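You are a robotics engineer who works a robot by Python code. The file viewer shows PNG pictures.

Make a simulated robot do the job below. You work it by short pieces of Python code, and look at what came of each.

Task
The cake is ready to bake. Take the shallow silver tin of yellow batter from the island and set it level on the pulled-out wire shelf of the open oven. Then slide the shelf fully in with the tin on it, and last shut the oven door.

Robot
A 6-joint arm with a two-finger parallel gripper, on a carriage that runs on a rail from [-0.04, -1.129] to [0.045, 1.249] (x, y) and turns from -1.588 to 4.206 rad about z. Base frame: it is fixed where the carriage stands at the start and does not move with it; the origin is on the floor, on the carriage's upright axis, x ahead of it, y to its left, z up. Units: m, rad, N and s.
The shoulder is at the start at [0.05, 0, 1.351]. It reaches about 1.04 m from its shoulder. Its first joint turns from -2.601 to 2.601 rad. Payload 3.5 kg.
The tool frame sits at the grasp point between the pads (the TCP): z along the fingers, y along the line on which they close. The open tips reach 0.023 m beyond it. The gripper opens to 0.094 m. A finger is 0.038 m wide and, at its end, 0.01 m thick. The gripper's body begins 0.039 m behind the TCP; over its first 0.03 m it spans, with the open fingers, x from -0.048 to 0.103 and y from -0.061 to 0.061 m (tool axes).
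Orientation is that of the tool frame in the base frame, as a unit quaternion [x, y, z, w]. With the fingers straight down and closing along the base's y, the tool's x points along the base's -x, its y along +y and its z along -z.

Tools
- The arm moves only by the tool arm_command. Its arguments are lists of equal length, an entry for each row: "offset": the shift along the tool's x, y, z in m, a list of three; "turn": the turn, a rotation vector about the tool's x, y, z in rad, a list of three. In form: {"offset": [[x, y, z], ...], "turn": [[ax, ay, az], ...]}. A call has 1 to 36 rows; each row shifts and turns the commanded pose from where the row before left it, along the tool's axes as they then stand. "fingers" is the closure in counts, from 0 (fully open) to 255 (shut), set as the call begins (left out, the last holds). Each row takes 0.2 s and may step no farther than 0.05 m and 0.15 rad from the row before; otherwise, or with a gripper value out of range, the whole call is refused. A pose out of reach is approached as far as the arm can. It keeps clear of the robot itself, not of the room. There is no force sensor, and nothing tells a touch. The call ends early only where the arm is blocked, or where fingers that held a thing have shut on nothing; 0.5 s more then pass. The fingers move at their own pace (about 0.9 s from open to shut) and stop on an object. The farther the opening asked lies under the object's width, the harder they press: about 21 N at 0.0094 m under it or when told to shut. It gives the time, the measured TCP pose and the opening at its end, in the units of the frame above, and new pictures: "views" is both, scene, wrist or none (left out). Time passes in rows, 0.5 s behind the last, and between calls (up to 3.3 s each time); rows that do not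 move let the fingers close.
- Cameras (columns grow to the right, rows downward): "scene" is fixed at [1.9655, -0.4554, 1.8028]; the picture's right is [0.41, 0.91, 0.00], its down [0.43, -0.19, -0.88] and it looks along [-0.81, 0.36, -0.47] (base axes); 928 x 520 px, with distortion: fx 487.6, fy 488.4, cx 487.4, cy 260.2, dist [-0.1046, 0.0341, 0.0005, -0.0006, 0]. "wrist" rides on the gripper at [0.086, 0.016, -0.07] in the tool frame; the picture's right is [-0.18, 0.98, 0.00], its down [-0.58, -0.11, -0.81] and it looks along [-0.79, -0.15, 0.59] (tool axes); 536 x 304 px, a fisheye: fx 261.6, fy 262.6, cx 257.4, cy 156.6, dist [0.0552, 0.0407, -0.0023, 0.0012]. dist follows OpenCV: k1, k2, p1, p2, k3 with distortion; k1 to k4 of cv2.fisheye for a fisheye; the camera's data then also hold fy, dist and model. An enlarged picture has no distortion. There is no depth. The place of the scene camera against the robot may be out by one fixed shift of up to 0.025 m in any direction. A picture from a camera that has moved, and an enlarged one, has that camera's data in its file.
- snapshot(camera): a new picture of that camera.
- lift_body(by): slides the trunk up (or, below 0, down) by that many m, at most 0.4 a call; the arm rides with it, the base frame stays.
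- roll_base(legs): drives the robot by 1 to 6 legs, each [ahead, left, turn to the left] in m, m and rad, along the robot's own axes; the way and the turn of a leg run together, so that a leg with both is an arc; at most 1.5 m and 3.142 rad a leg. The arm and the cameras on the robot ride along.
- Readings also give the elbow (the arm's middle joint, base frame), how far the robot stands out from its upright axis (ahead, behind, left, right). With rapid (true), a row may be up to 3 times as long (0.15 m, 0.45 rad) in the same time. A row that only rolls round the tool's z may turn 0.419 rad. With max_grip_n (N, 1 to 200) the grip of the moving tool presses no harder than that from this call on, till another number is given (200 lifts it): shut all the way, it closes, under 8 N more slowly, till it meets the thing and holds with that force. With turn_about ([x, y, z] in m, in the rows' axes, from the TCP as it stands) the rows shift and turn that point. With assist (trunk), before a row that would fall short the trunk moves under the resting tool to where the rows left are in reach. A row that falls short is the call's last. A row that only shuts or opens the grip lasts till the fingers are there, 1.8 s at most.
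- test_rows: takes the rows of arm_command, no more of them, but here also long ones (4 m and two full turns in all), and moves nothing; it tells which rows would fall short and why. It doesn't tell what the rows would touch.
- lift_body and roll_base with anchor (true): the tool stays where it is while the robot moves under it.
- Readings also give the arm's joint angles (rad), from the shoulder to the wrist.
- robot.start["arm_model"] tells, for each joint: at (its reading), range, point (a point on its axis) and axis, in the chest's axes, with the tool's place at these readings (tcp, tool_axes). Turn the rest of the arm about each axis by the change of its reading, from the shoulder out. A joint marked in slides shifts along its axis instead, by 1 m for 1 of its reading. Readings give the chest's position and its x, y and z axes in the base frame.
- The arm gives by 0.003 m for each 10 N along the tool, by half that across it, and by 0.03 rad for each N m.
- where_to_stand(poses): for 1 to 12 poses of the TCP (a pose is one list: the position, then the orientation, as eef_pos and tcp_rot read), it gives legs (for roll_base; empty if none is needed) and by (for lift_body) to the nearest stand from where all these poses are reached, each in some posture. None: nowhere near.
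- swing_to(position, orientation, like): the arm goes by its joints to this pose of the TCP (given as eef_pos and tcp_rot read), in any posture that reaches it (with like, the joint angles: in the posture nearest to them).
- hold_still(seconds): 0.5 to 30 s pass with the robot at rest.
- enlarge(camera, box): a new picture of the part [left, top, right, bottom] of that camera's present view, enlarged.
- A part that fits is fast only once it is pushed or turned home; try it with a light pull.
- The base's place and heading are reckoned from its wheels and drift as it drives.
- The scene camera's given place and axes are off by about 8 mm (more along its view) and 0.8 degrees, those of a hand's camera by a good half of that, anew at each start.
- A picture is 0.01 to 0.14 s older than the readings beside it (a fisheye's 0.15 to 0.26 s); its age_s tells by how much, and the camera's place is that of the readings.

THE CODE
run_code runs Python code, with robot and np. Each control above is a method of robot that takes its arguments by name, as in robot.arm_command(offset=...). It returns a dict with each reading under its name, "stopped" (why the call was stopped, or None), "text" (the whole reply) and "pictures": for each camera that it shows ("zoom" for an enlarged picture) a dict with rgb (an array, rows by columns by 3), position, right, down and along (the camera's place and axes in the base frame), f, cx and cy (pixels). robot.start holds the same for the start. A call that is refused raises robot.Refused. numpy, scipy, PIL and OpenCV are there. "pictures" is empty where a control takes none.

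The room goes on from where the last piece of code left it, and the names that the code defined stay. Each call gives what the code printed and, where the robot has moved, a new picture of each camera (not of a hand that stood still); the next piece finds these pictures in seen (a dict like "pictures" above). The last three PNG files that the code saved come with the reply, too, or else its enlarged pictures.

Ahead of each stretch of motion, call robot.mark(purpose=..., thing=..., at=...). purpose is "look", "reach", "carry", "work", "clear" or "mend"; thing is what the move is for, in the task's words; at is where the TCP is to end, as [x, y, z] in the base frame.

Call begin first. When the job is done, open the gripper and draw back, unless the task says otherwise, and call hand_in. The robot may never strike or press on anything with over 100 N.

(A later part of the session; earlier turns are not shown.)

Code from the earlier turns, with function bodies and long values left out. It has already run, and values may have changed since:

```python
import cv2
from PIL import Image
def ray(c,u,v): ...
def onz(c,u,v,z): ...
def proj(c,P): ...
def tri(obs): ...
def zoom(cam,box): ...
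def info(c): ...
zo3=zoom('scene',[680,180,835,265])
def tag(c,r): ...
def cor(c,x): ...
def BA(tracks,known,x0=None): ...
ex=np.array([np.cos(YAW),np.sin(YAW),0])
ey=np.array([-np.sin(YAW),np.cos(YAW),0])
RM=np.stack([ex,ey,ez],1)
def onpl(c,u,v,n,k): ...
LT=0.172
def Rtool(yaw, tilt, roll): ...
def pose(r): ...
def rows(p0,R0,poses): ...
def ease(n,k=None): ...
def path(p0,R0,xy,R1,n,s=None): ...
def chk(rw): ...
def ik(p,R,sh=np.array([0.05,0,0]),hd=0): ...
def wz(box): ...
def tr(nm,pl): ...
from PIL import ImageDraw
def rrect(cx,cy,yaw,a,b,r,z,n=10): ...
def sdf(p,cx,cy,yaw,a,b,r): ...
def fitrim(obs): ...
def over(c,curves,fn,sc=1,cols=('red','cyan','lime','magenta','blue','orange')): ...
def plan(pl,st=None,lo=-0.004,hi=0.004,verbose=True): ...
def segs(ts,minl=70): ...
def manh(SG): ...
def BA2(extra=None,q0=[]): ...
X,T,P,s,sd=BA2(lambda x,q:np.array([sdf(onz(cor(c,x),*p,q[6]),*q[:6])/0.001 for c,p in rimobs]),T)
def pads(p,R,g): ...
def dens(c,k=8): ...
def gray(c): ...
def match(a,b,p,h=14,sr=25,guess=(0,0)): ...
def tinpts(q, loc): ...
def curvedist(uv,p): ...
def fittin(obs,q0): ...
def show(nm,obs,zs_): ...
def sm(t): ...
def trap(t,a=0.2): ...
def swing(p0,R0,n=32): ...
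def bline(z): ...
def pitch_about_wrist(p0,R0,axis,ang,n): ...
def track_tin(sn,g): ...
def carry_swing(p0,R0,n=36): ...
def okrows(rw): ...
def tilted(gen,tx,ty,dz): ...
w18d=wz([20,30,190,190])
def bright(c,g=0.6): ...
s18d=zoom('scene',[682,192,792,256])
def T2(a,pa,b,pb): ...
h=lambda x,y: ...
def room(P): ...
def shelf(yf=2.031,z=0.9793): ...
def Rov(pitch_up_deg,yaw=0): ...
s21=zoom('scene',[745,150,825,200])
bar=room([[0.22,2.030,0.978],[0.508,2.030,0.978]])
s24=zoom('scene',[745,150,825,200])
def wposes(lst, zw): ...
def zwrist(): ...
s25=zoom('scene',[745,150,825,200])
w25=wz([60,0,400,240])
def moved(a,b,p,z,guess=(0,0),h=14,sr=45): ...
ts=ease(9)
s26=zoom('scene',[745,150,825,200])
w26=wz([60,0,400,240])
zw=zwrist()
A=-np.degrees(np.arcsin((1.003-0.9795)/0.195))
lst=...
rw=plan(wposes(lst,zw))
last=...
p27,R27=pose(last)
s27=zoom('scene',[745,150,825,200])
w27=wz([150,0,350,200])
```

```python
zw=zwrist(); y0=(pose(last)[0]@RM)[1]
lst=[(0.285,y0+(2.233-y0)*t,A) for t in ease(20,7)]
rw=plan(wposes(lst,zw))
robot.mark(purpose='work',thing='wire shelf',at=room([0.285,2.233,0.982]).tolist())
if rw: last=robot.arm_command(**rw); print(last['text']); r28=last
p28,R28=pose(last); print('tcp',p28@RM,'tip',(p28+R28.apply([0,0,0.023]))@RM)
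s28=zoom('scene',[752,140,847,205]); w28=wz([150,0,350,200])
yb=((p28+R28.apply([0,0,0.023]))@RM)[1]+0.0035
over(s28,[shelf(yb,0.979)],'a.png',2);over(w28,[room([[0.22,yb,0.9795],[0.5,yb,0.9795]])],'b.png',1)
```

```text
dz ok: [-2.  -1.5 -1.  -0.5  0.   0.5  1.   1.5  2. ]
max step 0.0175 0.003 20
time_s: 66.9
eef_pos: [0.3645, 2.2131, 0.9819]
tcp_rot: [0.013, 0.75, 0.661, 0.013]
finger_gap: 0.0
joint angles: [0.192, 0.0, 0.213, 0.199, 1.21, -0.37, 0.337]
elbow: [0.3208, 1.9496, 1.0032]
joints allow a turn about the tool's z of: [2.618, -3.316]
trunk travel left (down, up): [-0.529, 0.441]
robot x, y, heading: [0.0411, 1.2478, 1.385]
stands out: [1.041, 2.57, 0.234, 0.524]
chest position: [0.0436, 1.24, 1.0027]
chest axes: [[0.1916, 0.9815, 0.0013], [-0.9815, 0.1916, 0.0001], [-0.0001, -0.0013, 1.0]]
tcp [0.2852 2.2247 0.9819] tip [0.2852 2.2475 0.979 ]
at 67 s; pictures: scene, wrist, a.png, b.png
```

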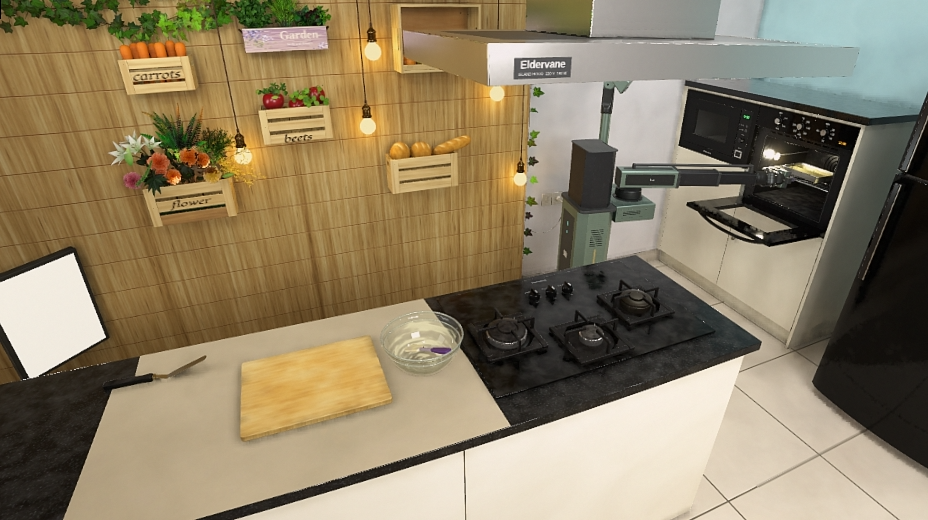

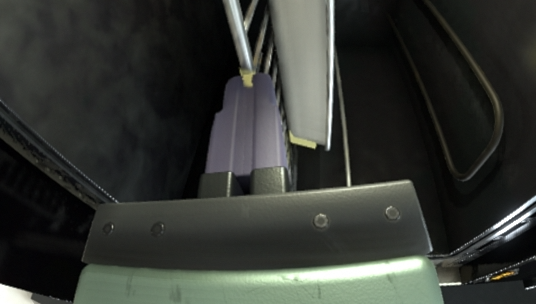

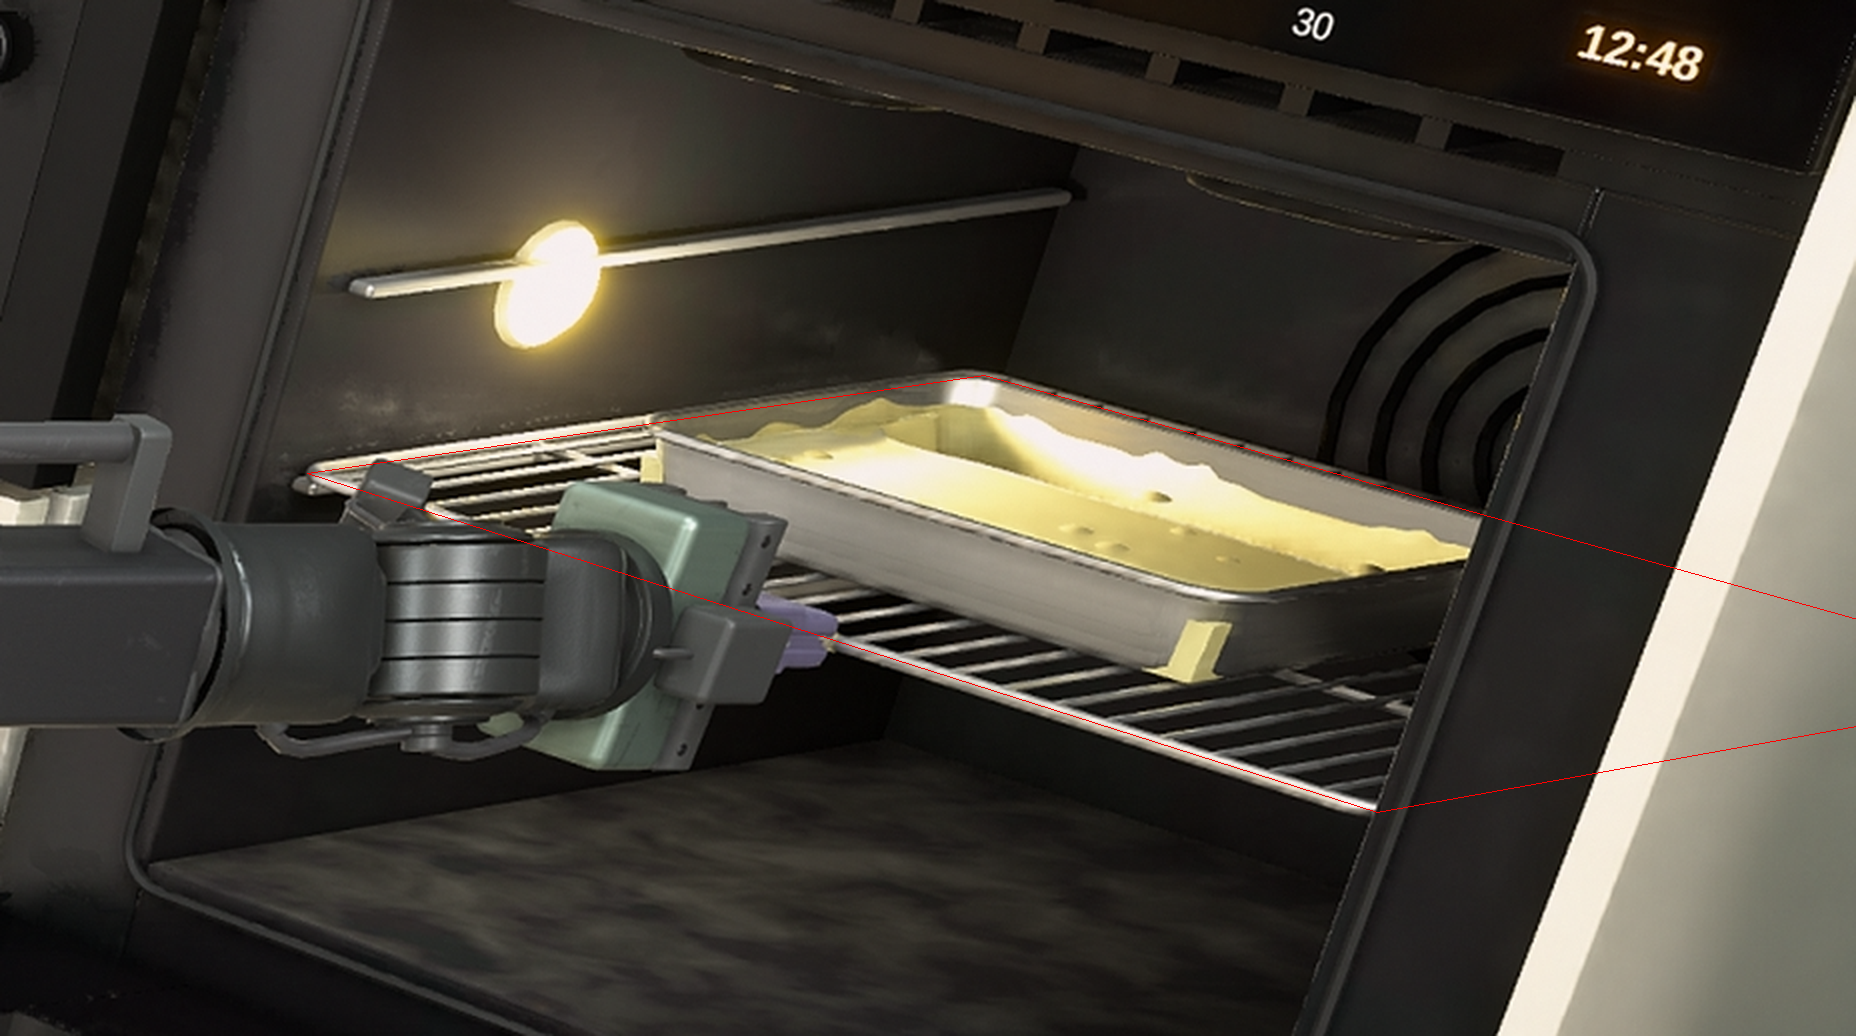

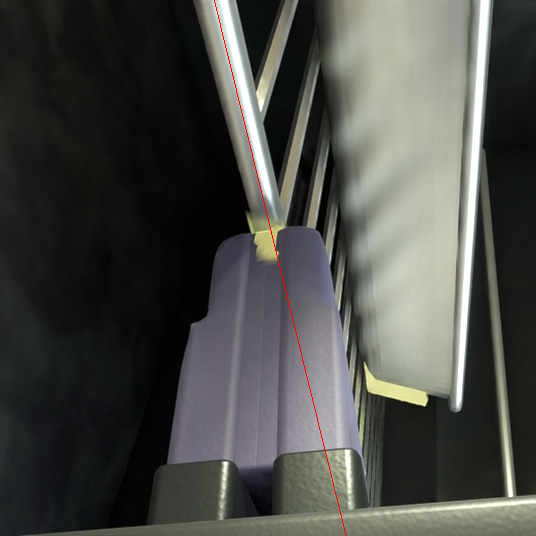

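```python
p0,R0=pose(last)
rw=rows(p0,R0,[(p0+ey*0.002,R0),(p0+ey*0.004,R0)])
robot.mark(purpose='work',thing='wire shelf',at=room([0.285,2.228,0.982]).tolist())
last=robot.arm_command(**rw,views='none'); print(last['text']); r29=last
print('tcp',pose(last)[0]@RM)
s29=zoom('scene',[752,140,847,205]); print('tin',moved(s28,s29,(598,325),0.99,sr=12),'shelf',moved(s28,s29,(640,380),0.979,sr=12))
```

```text
time_s: 67.5
eef_pos: [0.3645, 2.2132, 0.9821]
tcp_rot: [0.012, 0.75, 0.662, 0.012]
finger_gap: 0.0
joint angles: [0.192, 0.0, 0.213, 0.199, 1.21, -0.37, 0.337]
elbow: [0.3202, 1.952, 1.0028]
joints allow a turn about the tool's z of: [2.618, -3.316]
trunk travel left (down, up): [-0.529, 0.441]
robot x, y, heading: [0.0411, 1.2478, 1.385]
stands out: [1.041, 2.57, 0.234, 0.524]
chest position: [0.0436, 1.2398, 1.0026]
chest axes: [[0.1914, 0.9815, 0.0016], [-0.9815, 0.1914, 0.0002], [-0.0001, -0.0016, 1.0]]
tcp [0.2852 2.2248 0.9821]
tin (array([0., 0., 0.]), array([0.0358, 0.0069, 0.9997])) shelf (array([-0.,  0.,  0.]), array([ 0.0012, -0.0007,  0.9999]))
at 68 s; pictures: scene, wrist, 773_zoom.png
```

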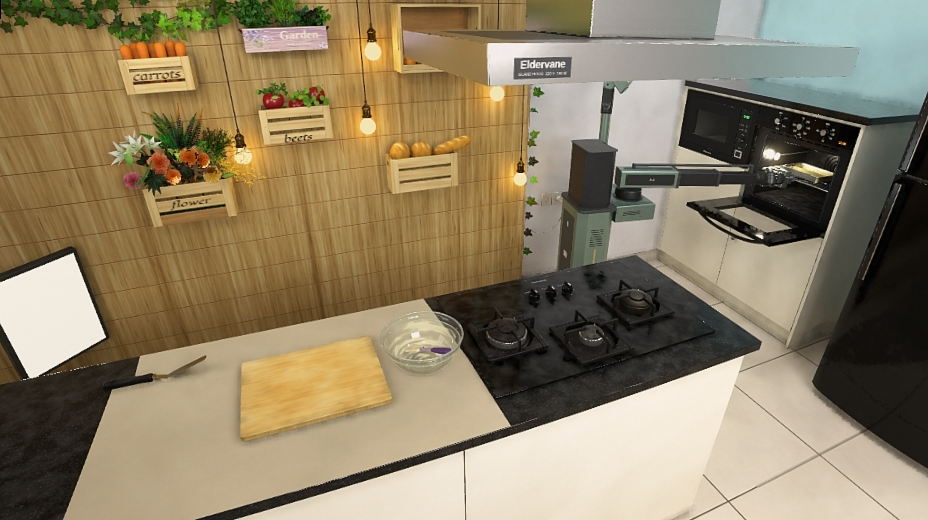

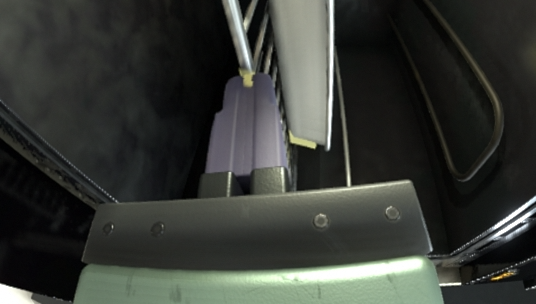

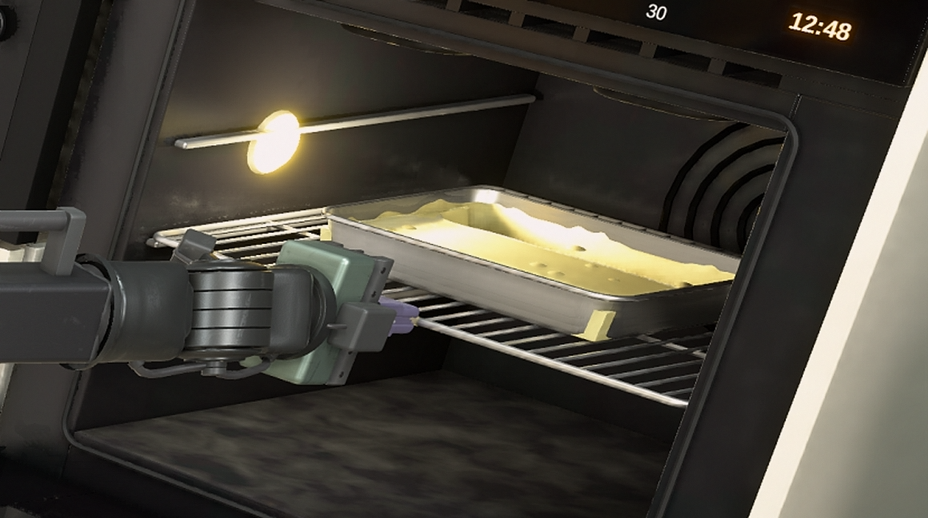

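```python
hp=[h(*p) for p in [(330,385),(450,487),(550,558),(650,617),(780,678),(900,730),(1000,764),(1100,790),(1200,806)]]
for yh in (1.78,1.79,1.80,1.81,1.82,1.83):
    Pp=np.array([onpl(cor(s18d,X),*p,ey,yh)@RM for p in hp]); co=np.polyfit(Pp[:,0],Pp[:,2],2); xm=-co[1]/2/co[0]
    sl=[onpl(cor(w18d,X),*h(*p),ey,yh)@RM for p in [(2,251),(100,325),(185,393)]]
    print(yh,'apex x',round(xm,3),'z',round(np.polyval(co,xm),4),'x range',Pp[[0,-1],0],'a',round(co[0],2),'sliver',[(round(s_[0],3),round(s_[2]-np.polyval(co,s_[0]),4)) for s_ in sl])
print('dia',np.linalg.norm(onpl(cor(s18d,X),*h(786,650),ey,1.805)-onpl(cor(s18d,X),*h(772,702),ey,1.805)))
print('left corner',onpl(cor(s18d,X),*h(84,187),ey,1.758)@RM,onpl(cor(s18d,X),*h(72,242),ey,1.758)@RM)
sh_=zoom('scene',[800,218,836,244]); Image.fromarray(bright(sh_,0.7)).save('a.png')
print('right side',[onpl(cor(zo3,X),*p,ex,0.59)@RM for p in [(527,377),(521,400),(700,368),(832,344),(836,322)]])
```

```text
1.78 apex x 0.301 z 0.7236 x range [0.1057 0.4855] a 0.74 sliver [(np.float64(0.355), np.float64(0.0087)), (np.float64(0.375), np.float64(0.0094)), (np.float64(0.395), np.float64(0.0082))]
1.79 apex x 0.293 z 0.7186 x range [0.0969 0.4784] a 0.73 sliver [(np.float64(0.358), np.float64(-0.0009)), (np.float64(0.378), np.float64(-0.0005)), (np.float64(0.399), np.float64(-0.0021))]
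1.8 apex x 0.286 z 0.7136 x range [0.0881 0.4714] a 0.73 sliver [(np.float64(0.361), np.float64(-0.0107)), (np.float64(0.382), np.float64(-0.0106)), (np.float64(0.403), np.float64(-0.0125))]
1.81 apex x 0.278 z 0.7086 x range [0.0793 0.4643] a 0.73 sliver [(np.float64(0.364), np.float64(-0.0206)), (np.float64(0.386), np.float64(-0.0208)), (np.float64(0.407), np.float64(-0.0232))]
1.82 apex x 0.27 z 0.7036 x range [0.0705 0.4573] a 0.72 sliver [(np.float64(0.367), np.float64(-0.0306)), (np.float64(0.389), np.float64(-0.0312)), (np.float64(0.412), np.float64(-0.0341))]
1.83 apex x 0.262 z 0.6986 x range [0.0617 0.4502] a 0.72 sliver [(np.float64(0.369), np.float64(-0.0409)), (np.float64(0.393), np.float64(-0.0418)), (np.float64(0.416), np.float64(-0.0451))]
dia 0.019991566114378894
left corner [-0.0068  1.758   0.7926] [-0.0069  1.758   0.7704]
right side [array([0.59  , 1.758 , 0.7938]), array([0.59  , 1.7599, 0.7706]), array([0.59  , 1.995 , 0.7612]), array([0.59  , 2.1794, 0.7543]), array([0.59  , 2.1728, 0.7784])]
at 68 s; pictures: a.png
```

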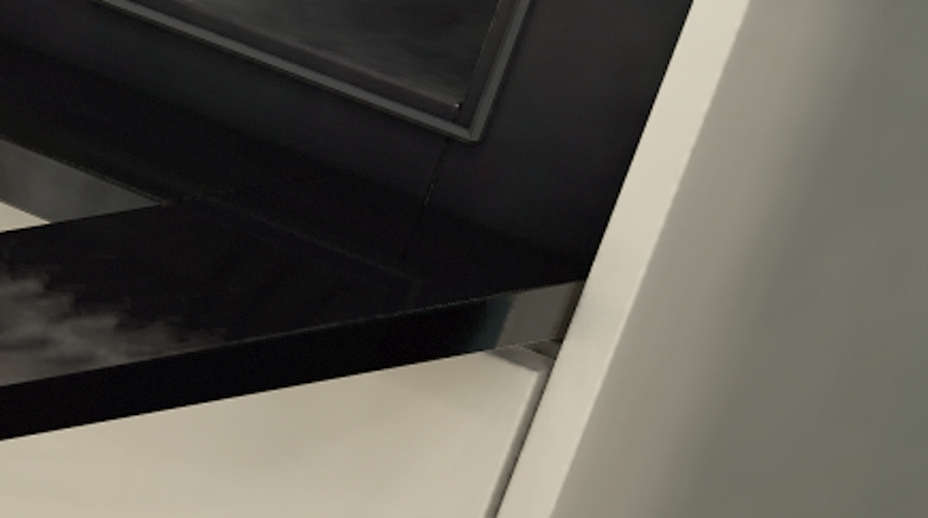

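```python
Hh=np.array([2.217,0.764]); a0=np.radians(2.2); Rh=np.hypot(0.422,0.048); b0=np.arctan2(-0.048,0.422)
def doorpoly(al):
    u=np.array([-np.cos(al),np.sin(al)]); n=np.array([-np.sin(al),-np.cos(al)])
    return np.array([Hh+r*u+t*n for r,t in [(0,-0.011),(0,0.011),(0.459,0.011),(0.459,-0.011)]])
def handle(al): b=b0+al-a0; return Hh+Rh*np.array([-np.cos(b),np.sin(b)])
parts=dict(tip=(0.174,0.195,0.010),finger=(0.133,0.174,0.0138),body=(0.075,0.133,0.048),wrist=(-0.04,0.075,0.042))
def hand(w,ps):
    f=np.array([np.cos(ps),np.sin(ps)]);n=np.array([-f[1],f[0]])
    return {k:np.array([w+a*f+c*n for a,c in [(a1,-b),(a2,-b),(a2,b),(a1,b)]]) for k,(a1,a2,b) in parts.items()}
def pd(poly,p): return -cv2.pointPolygonTest((poly*1000).astype(np.float32),(float(p[0]*1000),float(p[1]*1000)),True)/1000
def clear(Hd,al):
    D=doorpoly(al);o={}
    for k,pl_ in Hd.items():
        o[k+'-handle']=pd(pl_,handle(al))-0.01; o[k+'-door']=min([pd(D,p) for p in pl_]+[pd(pl_,p) for p in D])
    return o
def doorangle(w,ps):
    Hd=hand(w,ps)
    for al in np.radians(np.arange(93,2,-0.1)):
        o=clear(Hd,al)
        if min(o.values())<=0: break
    return al,sorted(o.items(),key=lambda t:t[1])[:3]
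def stage2(zw,y0=1.6465,n1=22,n2=12,ps1=45,gap=0.004):
    out=[]
    for i in range(1,n1+1):
        t=i/n1; ps=np.radians(-20+(ps1+20)*float(trap(t,0.15)))
        al_=0.185-0.042*float(sm(t/0.55)); b=0.020+0.004*float(sm(t/0.3))+0.010*float(sm((t-0.55)/0.45))
        f=np.array([np.cos(ps),np.sin(ps)]);n=np.array([-f[1],f[0]]); d=al_*f+b*n
        dz=zw+d[1]-Hh[1]; out.append((Hh[0]-np.sqrt(Rh**2-dz**2)-d[0],ps))
    y1=out[-1][0]; y2=2.206-gap-0.195*np.cos(ps)-0.010*np.sin(ps)
    out+=[(y1+(y2-y1)*t,ps) for t in np.linspace(0,1,40)[1:]]
    Q=np.array([(y0,np.radians(-20))]+out); s_=np.r_[0,np.cumsum(np.hypot(np.diff(Q[:,0]),0.15*np.diff(Q[:,1])))]
    ss=ease(n1+n2,6)*s_[-1]; return np.stack([np.interp(ss,s_,Q[:,0]),np.interp(ss,s_,Q[:,1])],1)
seq=[(np.array([1.6465,z]),np.radians(-20)) for z in np.linspace(0.739,0.9767,6)]+[(np.array([y,0.9767]),ps) for y,ps in stage2(0.9767)]
im=Image.new('RGB',(1400,1100),'white');d=ImageDraw.Draw(im);px=lambda p:((p[0]-1.57)*1900,(1.25-p[1])*1900)
for i,(w,ps) in enumerate(seq):
    al,o=doorangle(w,ps); print(i,np.round(w,3),round(np.degrees(ps)),round(np.degrees(al),1),[(k,round(v*1000)) for k,v in o])
    if i in (0,5,16,24,39):
        d.polygon([px(p) for p in doorpoly(al)],outline='black');c=px(handle(al));d.ellipse([c[0]-19,c[1]-19,c[0]+19,c[1]+19],outline='red')
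        for pl_ in hand(w,ps).values(): d.polygon([px(p) for p in pl_],outline='blue')
im.save('a.png')
SH=np.array([0.0443,1.2408,0])+0.05*np.array([0.1912,0.9815,0])
print(ik(*wposes([(0.325,seq[-1][0][0]+LT*np.cos(np.pi/4),45)],0.9767)[0],SH,1.378))
```

```text
0 [1.646 0.739] -20 6.4 [('body-handle', 0), ('finger-handle', 34), ('wrist-handle', 52)]
1 [1.646 0.787] -20 12.8 [('body-handle', 0), ('finger-handle', 34), ('tip-handle', 51)]
2 [1.646 0.834] -20 14.3 [('finger-handle', 0), ('body-handle', 6), ('tip-handle', 19)]
3 [1.646 0.882] -20 20.4 [('finger-handle', 0), ('tip-handle', 12), ('body-handle', 13)]
4 [1.646 0.929] -20 26.5 [('finger-handle', 0), ('tip-handle', 5), ('body-handle', 25)]
5 [1.646 0.977] -20 32.0 [('tip-handle', 0), ('finger-handle', 2), ('body-door', 40)]
6 [1.648 0.977] -19 32.4 [('tip-handle', 0), ('finger-handle', 1), ('body-handle', 41)]
7 [1.651 0.977] -18 33.2 [('finger-handle', 0), ('tip-handle', 0), ('body-handle', 39)]
8 [1.657 0.977] -16 34.6 [('finger-handle', 0), ('tip-handle', 2), ('body-handle', 36)]
9 [1.664 0.977] -13 36.2 [('finger-handle', 0), ('tip-handle', 3), ('body-handle', 33)]
10 [1.673 0.977] -10 37.8 [('finger-handle', 0), ('tip-handle', 4), ('body-handle', 28)]
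11 [1.685 0.977] -6 39.6 [('finger-handle', 0), ('tip-handle', 6), ('body-handle', 23)]
12 [1.698 0.977] -2 41.3 [('finger-handle', -1), ('tip-handle', 9), ('body-handle', 17)]
13 [1.712 0.977] 1 43.0 [('finger-handle', 0), ('body-handle', 12), ('tip-handle', 13)]
14 [1.725 0.977] 5 44.5 [('finger-handle', 0), ('body-handle', 7), ('tip-handle', 17)]
15 [1.738 0.977] 9 46.0 [('finger-handle', 0), ('body-handle', 3), ('tip-handle', 21)]
16 [1.751 0.977] 12 47.5 [('finger-handle', 0), ('body-handle', 0), ('tip-door', 15)]
17 [1.764 0.977] 16 49.2 [('body-handle', 0), ('finger-handle', 0), ('tip-door', 12)]
18 [1.776 0.977] 20 50.8 [('body-handle', 0), ('finger-handle', 0), ('tip-door', 8)]
19 [1.79  0.977] 24 52.4 [('body-handle', 0), ('finger-handle', 1), ('tip-door', 6)]
20 [1.803 0.977] 27 53.9 [('body-handle', -1), ('finger-handle', 2), ('tip-door', 4)]
21 [1.817 0.977] 31 55.4 [('body-handle', -1), ('tip-door', 2), ('finger-handle', 4)]
22 [1.831 0.977] 34 56.8 [('body-handle', -1), ('tip-door', 0), ('finger-handle', 5)]
23 [1.846 0.977] 37 58.5 [('tip-door', -1), ('body-handle', 2), ('finger-handle', 7)]
24 [1.86  0.977] 40 60.2 [('tip-door', 0), ('body-handle', 5), ('finger-handle', 8)]
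25 [1.874 0.977] 43 61.8 [('tip-door', 0), ('body-handle', 8), ('finger-handle', 8)]
26 [1.889 0.977] 45 63.6 [('tip-door', 0), ('body-handle', 11), ('finger-handle', 12)]
27 [1.906 0.977] 45 65.8 [('tip-door', 0), ('body-handle', 16), ('finger-door', 18)]
28 [1.922 0.977] 45 68.1 [('tip-door', 0), ('finger-door', 18), ('body-handle', 21)]
29 [1.939 0.977] 45 70.4 [('tip-door', 0), ('finger-door', 17), ('body-handle', 27)]
30 [1.955 0.977] 45 72.9 [('tip-door', 0), ('finger-door', 17), ('body-handle', 35)]
31 [1.971 0.977] 45 75.4 [('tip-door', 0), ('finger-door', 16), ('body-door', 34)]
32 [1.988 0.977] 45 77.9 [('tip-door', -1), ('finger-door', 15), ('body-door', 31)]
33 [2.004 0.977] 45 80.6 [('tip-door', 0), ('finger-door', 15), ('body-door', 28)]
34 [2.019 0.977] 45 83.0 [('tip-door', 0), ('finger-door', 14), ('body-door', 25)]
35 [2.032 0.977] 45 85.1 [('tip-door', 0), ('finger-door', 13), ('body-door', 23)]
36 [2.042 0.977] 45 86.8 [('tip-door', 0), ('finger-door', 13), ('body-door', 21)]
37 [2.049 0.977] 45 88.0 [('tip-door', 0), ('finger-door', 12), ('body-door', 19)]
38 [2.055 0.977] 45 88.9 [('tip-door', 0), ('finger-door', 12), ('body-door', 18)]
39 [2.057 0.977] 45 89.3 [('tip-door', 0), ('finger-door', 12), ('body-door', 18)]
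[ 0.2356  0.8292  2.7762 -0.8589 -1.041   0.9767]
at 68 s; pictures: a.png
```

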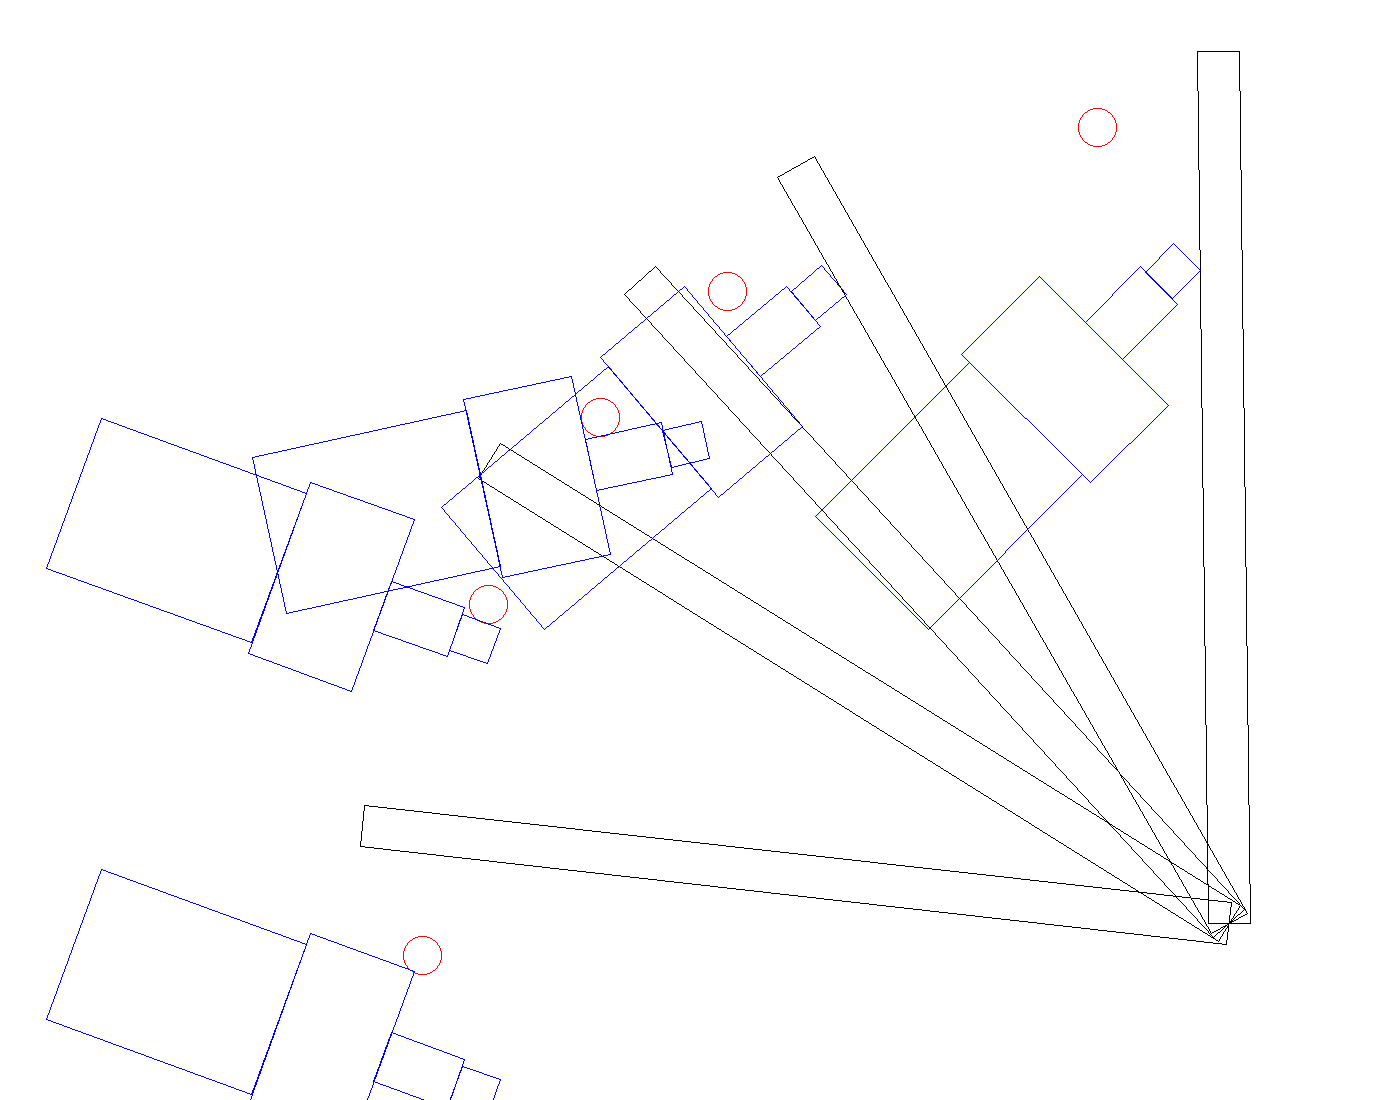

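```python
def wr(lst,zw): # (room x, room y of the wrist centre, pitch up deg)
    return wposes([(x,y+LT*np.cos(np.radians(a)),a) for x,y,a in lst],zw)
p0,R0=pose(last); w0=(p0-LT*R0.apply([0,0,1]))@RM; a_=np.degrees(np.arcsin(R0.apply([0,0,1])[2])); print(w0,a_)
lst=[(w0[0]+(0.338-w0[0])*float(sm((t-0.1)/0.9)),w0[1]+(1.548-w0[1])*t,a_+(-20-a_)*float(sm((t-0.15)/0.85))) for t in ease(24,5)]
rw=plan(wr(lst,zwrist()))
robot.mark(purpose='reach',thing='oven door',at=room([0.325,1.808,0.68]).tolist())
if rw: last=robot.arm_command(**rw); print(last['text']); r30=last
p30,R30=pose(last); print('tip',(p30+R30.apply([0,0.01,0.023]))@RM)
s30=zoom('scene',[752,140,847,205]); print('tin',moved(s28,s30,(598,325),0.99,sr=12),'shelf',moved(s28,s30,(640,380),0.979,sr=12))
w30=wz([0,0,260,220])
Image.fromarray(s30['rgb']).resize((1856,1036),Image.LANCZOS).save('a.png')
xs=np.linspace(0.05,0.53,25); hcurve=room([[x,1.795,0.716+0.73*(x-0.291)**2] for x in xs])
edge=room([[0.25,1.758,0.7935],[0.59,1.758,0.7935],[0.59,1.758,0.771],[0.25,1.758,0.771]])
over(w30,[edge,hcurve[10:]],'b.png',2)
```

```text
[0.2855 2.0541 1.0034] -7.13039590709276
dz ok: [-1.  -0.5  0.   0.5]
max step 0.0274 0.02 24
time_s: 72.8
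eef_pos: [0.3951, 1.7074, 0.9437]
tcp_rot: [0.019, 0.819, 0.573, 0.01]
finger_gap: 0.0
joint angles: [0.728, 0.0, 0.016, 0.003, 1.129, -0.927, 0.279]
elbow: [0.3078, 1.4842, 1.0035]
joints allow a turn about the tool's z of: [2.618, -3.142]
trunk travel left (down, up): [-0.529, 0.441]
robot x, y, heading: [0.0411, 1.248, 1.385]
stands out: [0.551, 2.57, 0.234, 0.523]
chest position: [0.0444, 1.2421, 1.0034]
chest axes: [[0.1912, 0.9815, 0.0], [-0.9815, 0.1912, 0.0], [0.0, 0.0, 1.0]]
tip [0.334  1.7455 0.9452]
tin (array([ 0., -0.,  0.]), array([0.0274, 0.0119, 0.9991])) shelf (array([-0.,  0.,  0.]), array([ 0.015 , -0.0146,  0.999 ]))
at 73 s; pictures: scene, wrist, a.png, b.png
```

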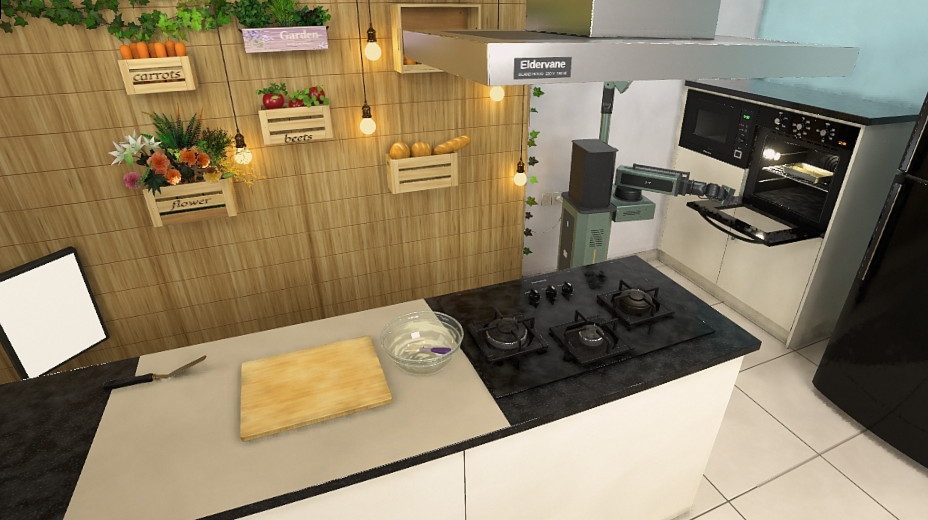

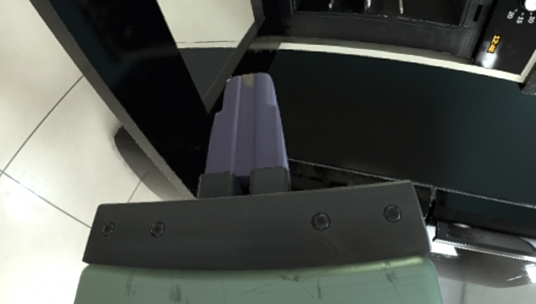

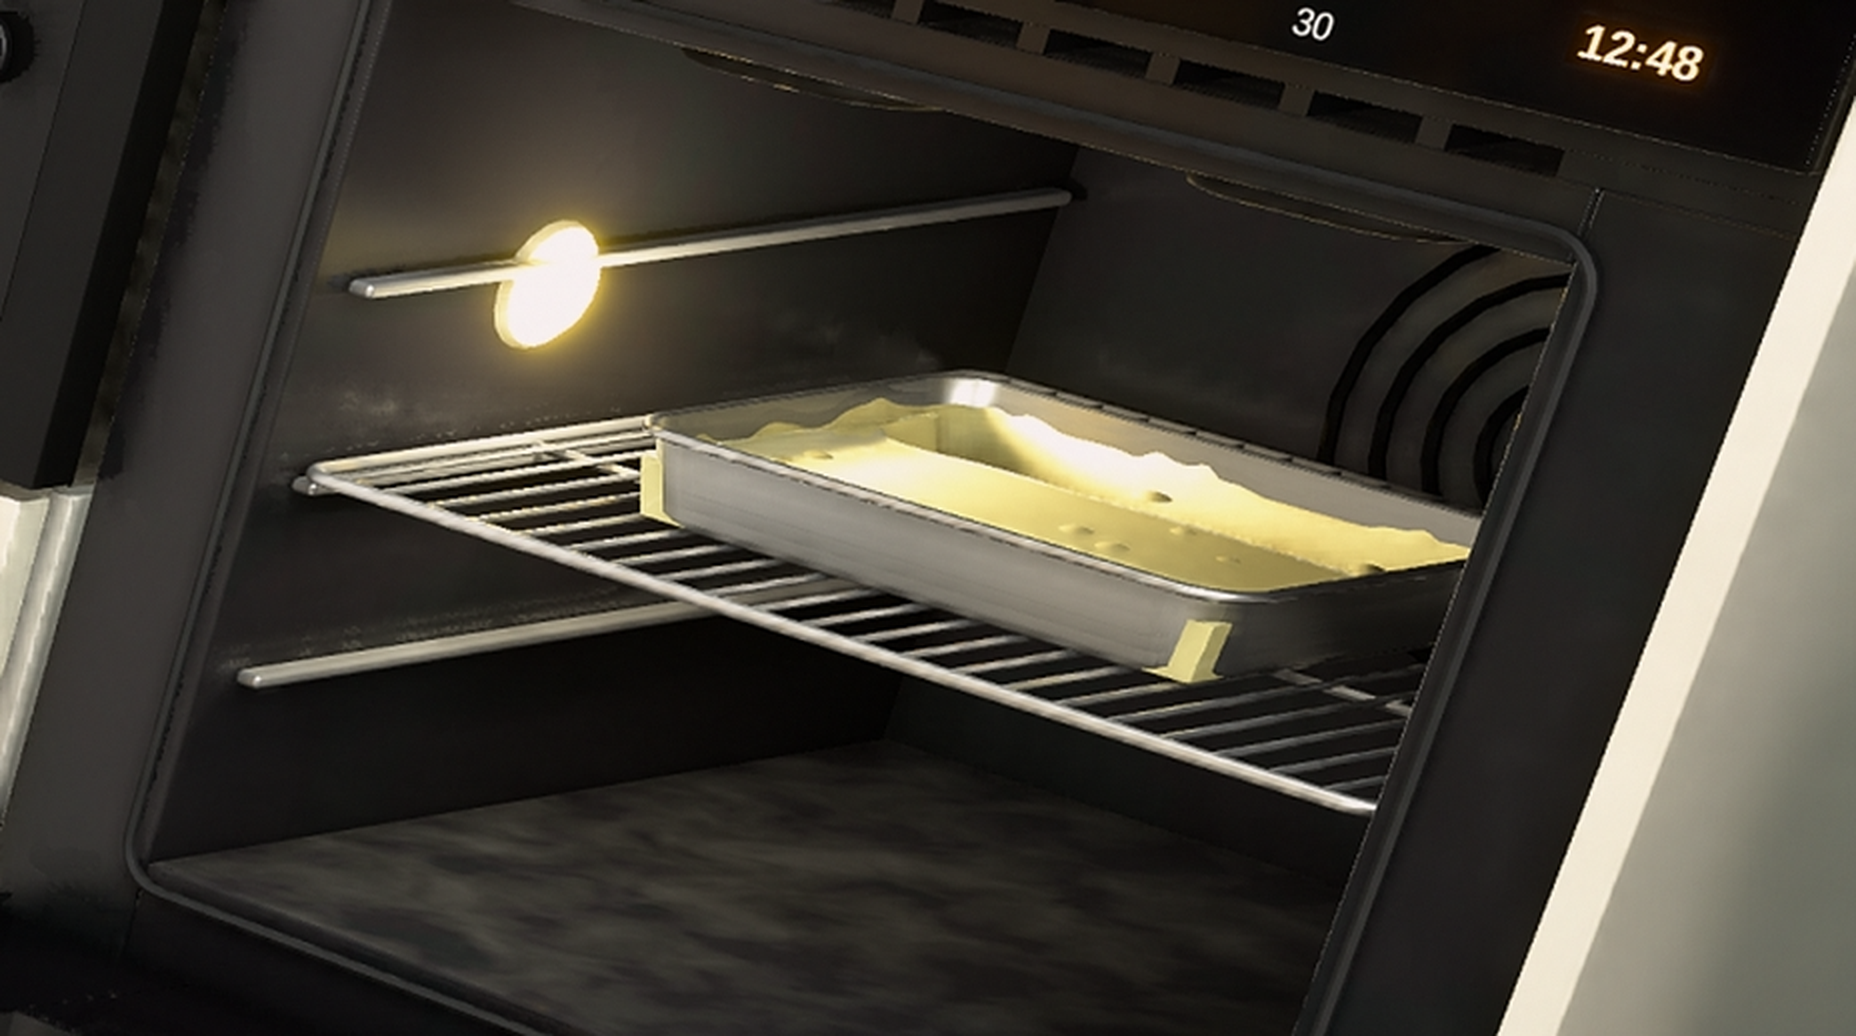

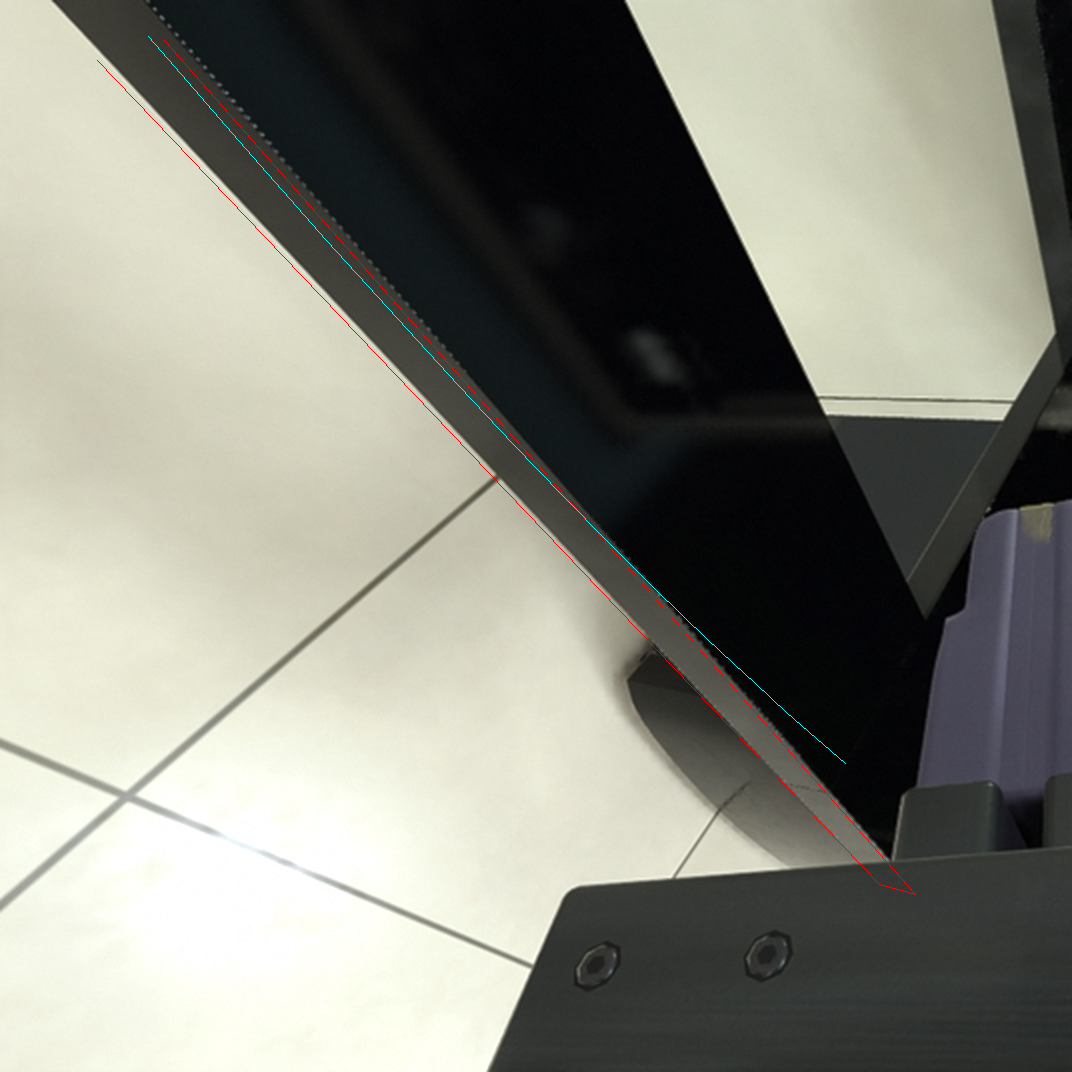

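```python
robot.mark(purpose='reach',thing='oven door',at=room([0.325,1.808,0.68]).tolist())
last=robot.lift_body(by=0.737-1.003); print(last['text']); r31=last
p31,R31=pose(last); print((p31-LT*R31.apply([0,0,1]))@RM)
w31=wz([220,0,480,220]); s31=zoom('scene',[682,192,792,266])
over(w31,[edge,hcurve[10:]],'a.png',2); over(s31,[edge,hcurve]+pads(p31,R31,0.02),'b.png',1)
```

```text
time_s: 76.2
eef_pos: [0.3955, 1.7081, 0.6777]
tcp_rot: [0.019, 0.819, 0.573, 0.01]
finger_gap: 0.0
joint angles: [0.726, 0.0, 0.016, 0.005, 1.127, -0.927, 0.281]
elbow: [0.3077, 1.4875, 0.7383]
trunk travel left (down, up): [-0.263, 0.707]
robot x, y, heading: [0.0411, 1.248, 1.385]
stands out: [0.551, 2.57, 0.234, 0.523]
chest position: [0.0451, 1.2425, 0.7374]
chest axes: [[0.1912, 0.9815, 0.0], [-0.9815, 0.1912, 0.0], [0.0, 0.0, 1.0]]
[0.3334 1.5596 0.7367]
at 76 s; pictures: scene, wrist, a.png, b.png
```

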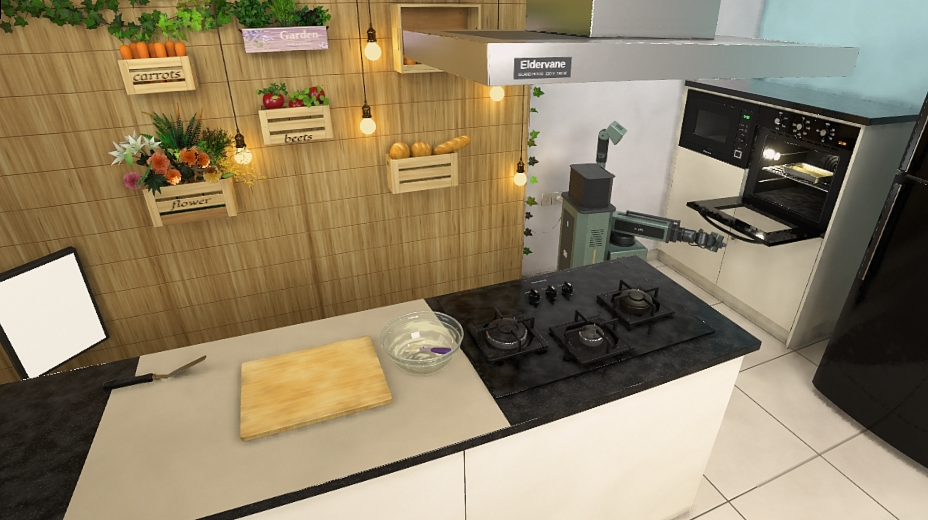

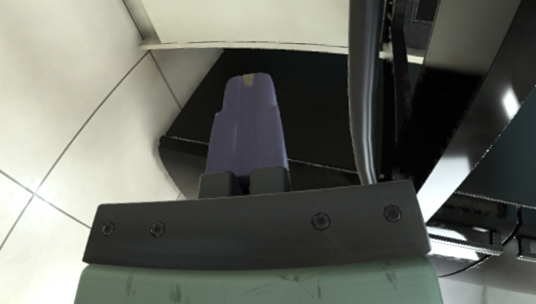

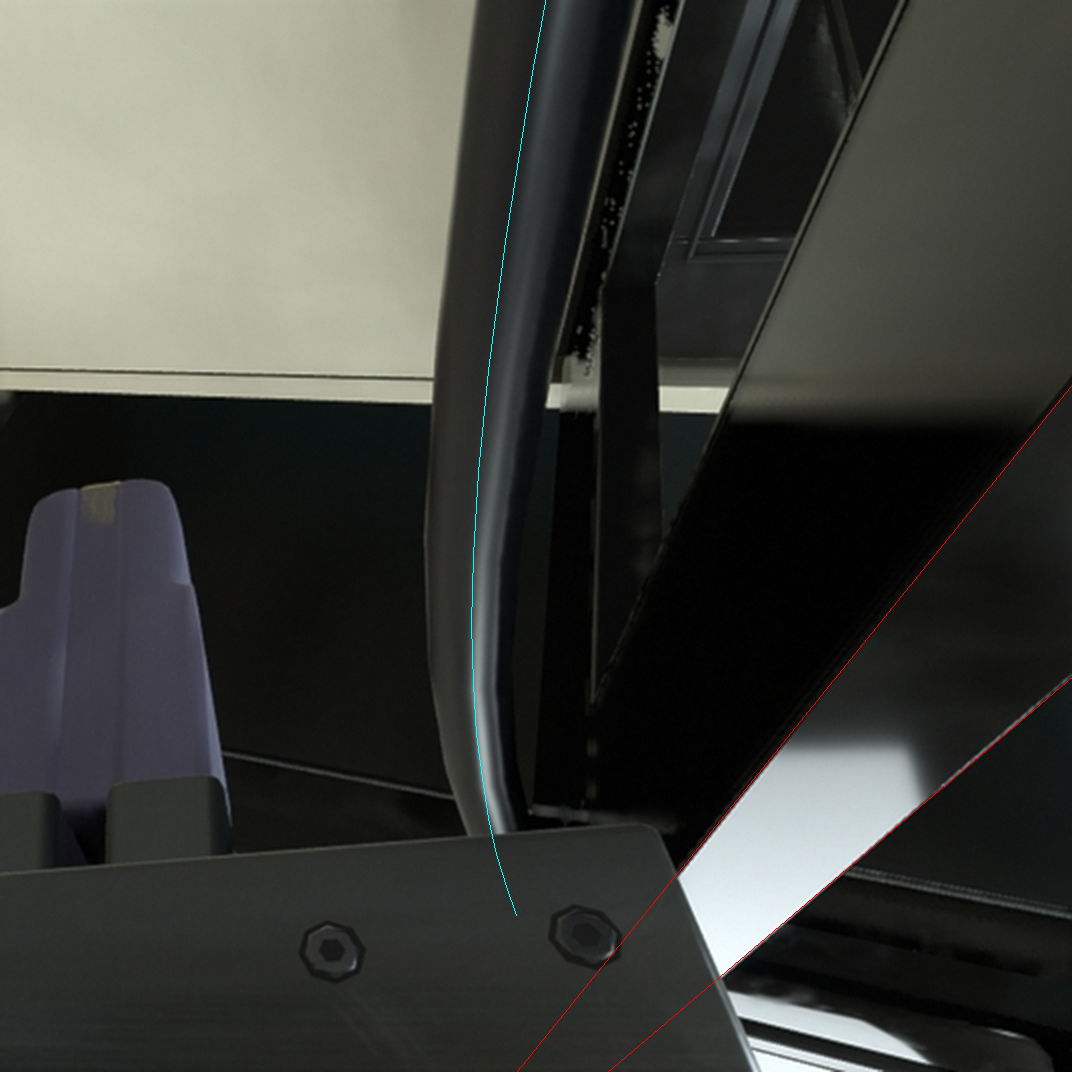

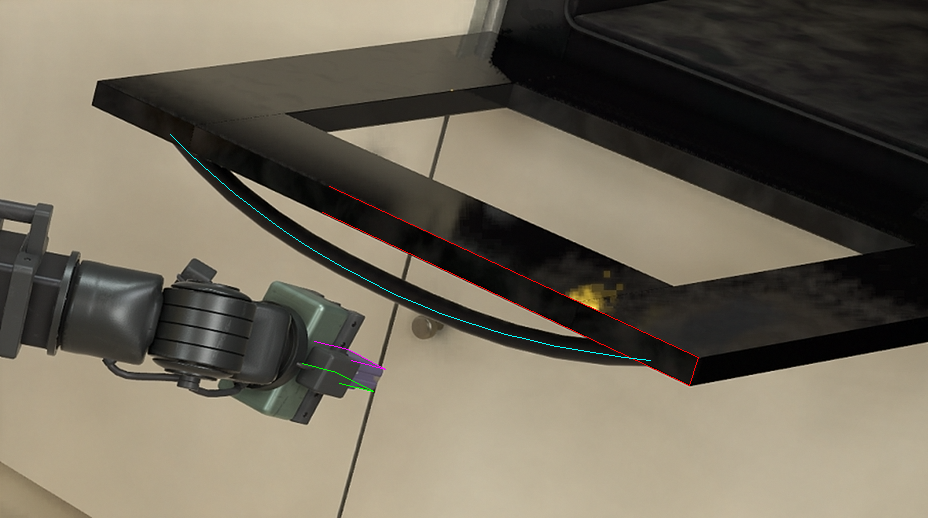

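```python
def wnow():
    p,R=pose(last); return (p-LT*R.apply([0,0,1]))@RM,np.degrees(np.arcsin(R.apply([0,0,1])[2]))
w0,a_=wnow()
rw=plan(wr([(w0[0]+(0.325-w0[0])*t,w0[1]+(1.647-w0[1])*t,-20) for t in ease(7)],zwrist()))
ok=False
if rw:
    robot.mark(purpose='reach',thing='oven door',at=room([0.325,1.808,0.678]).tolist())
    last=robot.arm_command(**rw,views='none'); print(last['text']); r32=last; print(wnow())
    ok=abs(wnow()[0][1]-1.647)<0.003 and not last['stopped']
w32=wz([200,0,440,220])
if ok:
    robot.mark(purpose='work',thing='oven door',at=room([0.325,1.808,0.884]).tolist())
    last=robot.lift_body(by=0.206); print(last['text']); r33=last; print(wnow())
w33=wz([200,0,440,220]); s33=zoom('scene',[682,160,842,260])
def doorlines(al):
    D=doorpoly(al); u=np.array([-np.sin(al),-np.cos(al)])
    return [room([[0.59,*p] for p in list(D)+[D[0]]]),room([[x,*(handle(al)-u*0.73*(x-0.291)**2)] for x in xs[10:]])]
w0,a_=wnow(); al,o=doorangle(w0[1:],np.radians(a_)); print(np.degrees(al),o)
over(s33,doorlines(al),'a.png',2); Image.fromarray(np.hstack([w32['rgb'],w33['rgb']])).save('b.png')
```

```text
dz ok: [-2.  -1.5 -1.  -0.5  0.   0.5  1.   1.5  2.   2.5]
max step 0.0163 0.009 7
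time_s: 78.0
eef_pos: [0.3893, 1.797, 0.6777]
tcp_rot: [0.013, 0.819, 0.573, 0.012]
finger_gap: 0.0
joint angles: [0.571, 0.0, 0.044, 0.033, 1.066, -0.792, 0.365]
elbow: [0.3131, 1.5617, 0.737]
joints allow a turn about the tool's z of: [2.618, -3.316]
trunk travel left (down, up): [-0.263, 0.707]
robot x, y, heading: [0.0411, 1.248, 1.385]
stands out: [0.638, 2.57, 0.234, 0.523]
chest position: [0.0451, 1.2425, 0.7374]
chest axes: [[0.1912, 0.9815, 0.0], [-0.9815, 0.1912, 0.0], [0.0, 0.0, 1.0]]
(array([0.3247, 1.6482, 0.7366]), np.float64(-20.03911444015049))
time_s: 80.8
eef_pos: [0.3877, 1.7971, 0.8847]
tcp_rot: [0.012, 0.82, 0.573, 0.011]
finger_gap: 0.0
joint angles: [0.571, 0.0, 0.044, 0.031, 1.066, -0.792, 0.365]
elbow: [0.3159, 1.5621, 0.9428]
trunk travel left (down, up): [-0.469, 0.501]
robot x, y, heading: [0.0411, 1.248, 1.385]
stands out: [0.638, 2.57, 0.234, 0.523]
chest position: [0.0439, 1.2413, 0.9442]
chest axes: [[0.1912, 0.9815, 0.0], [-0.9815, 0.1912, 0.0], [0.0, 0.0, 1.0]]
(array([0.3236, 1.6483, 0.9438]), np.float64(-20.105650742498074))
28.400000000003672 [('finger-handle', -9.621417173638451e-05), ('tip-handle', 0.003994422902297033), ('body-handle', 0.028162855184332446)]
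at 81 s; pictures: scene, wrist, a.png, b.png
```

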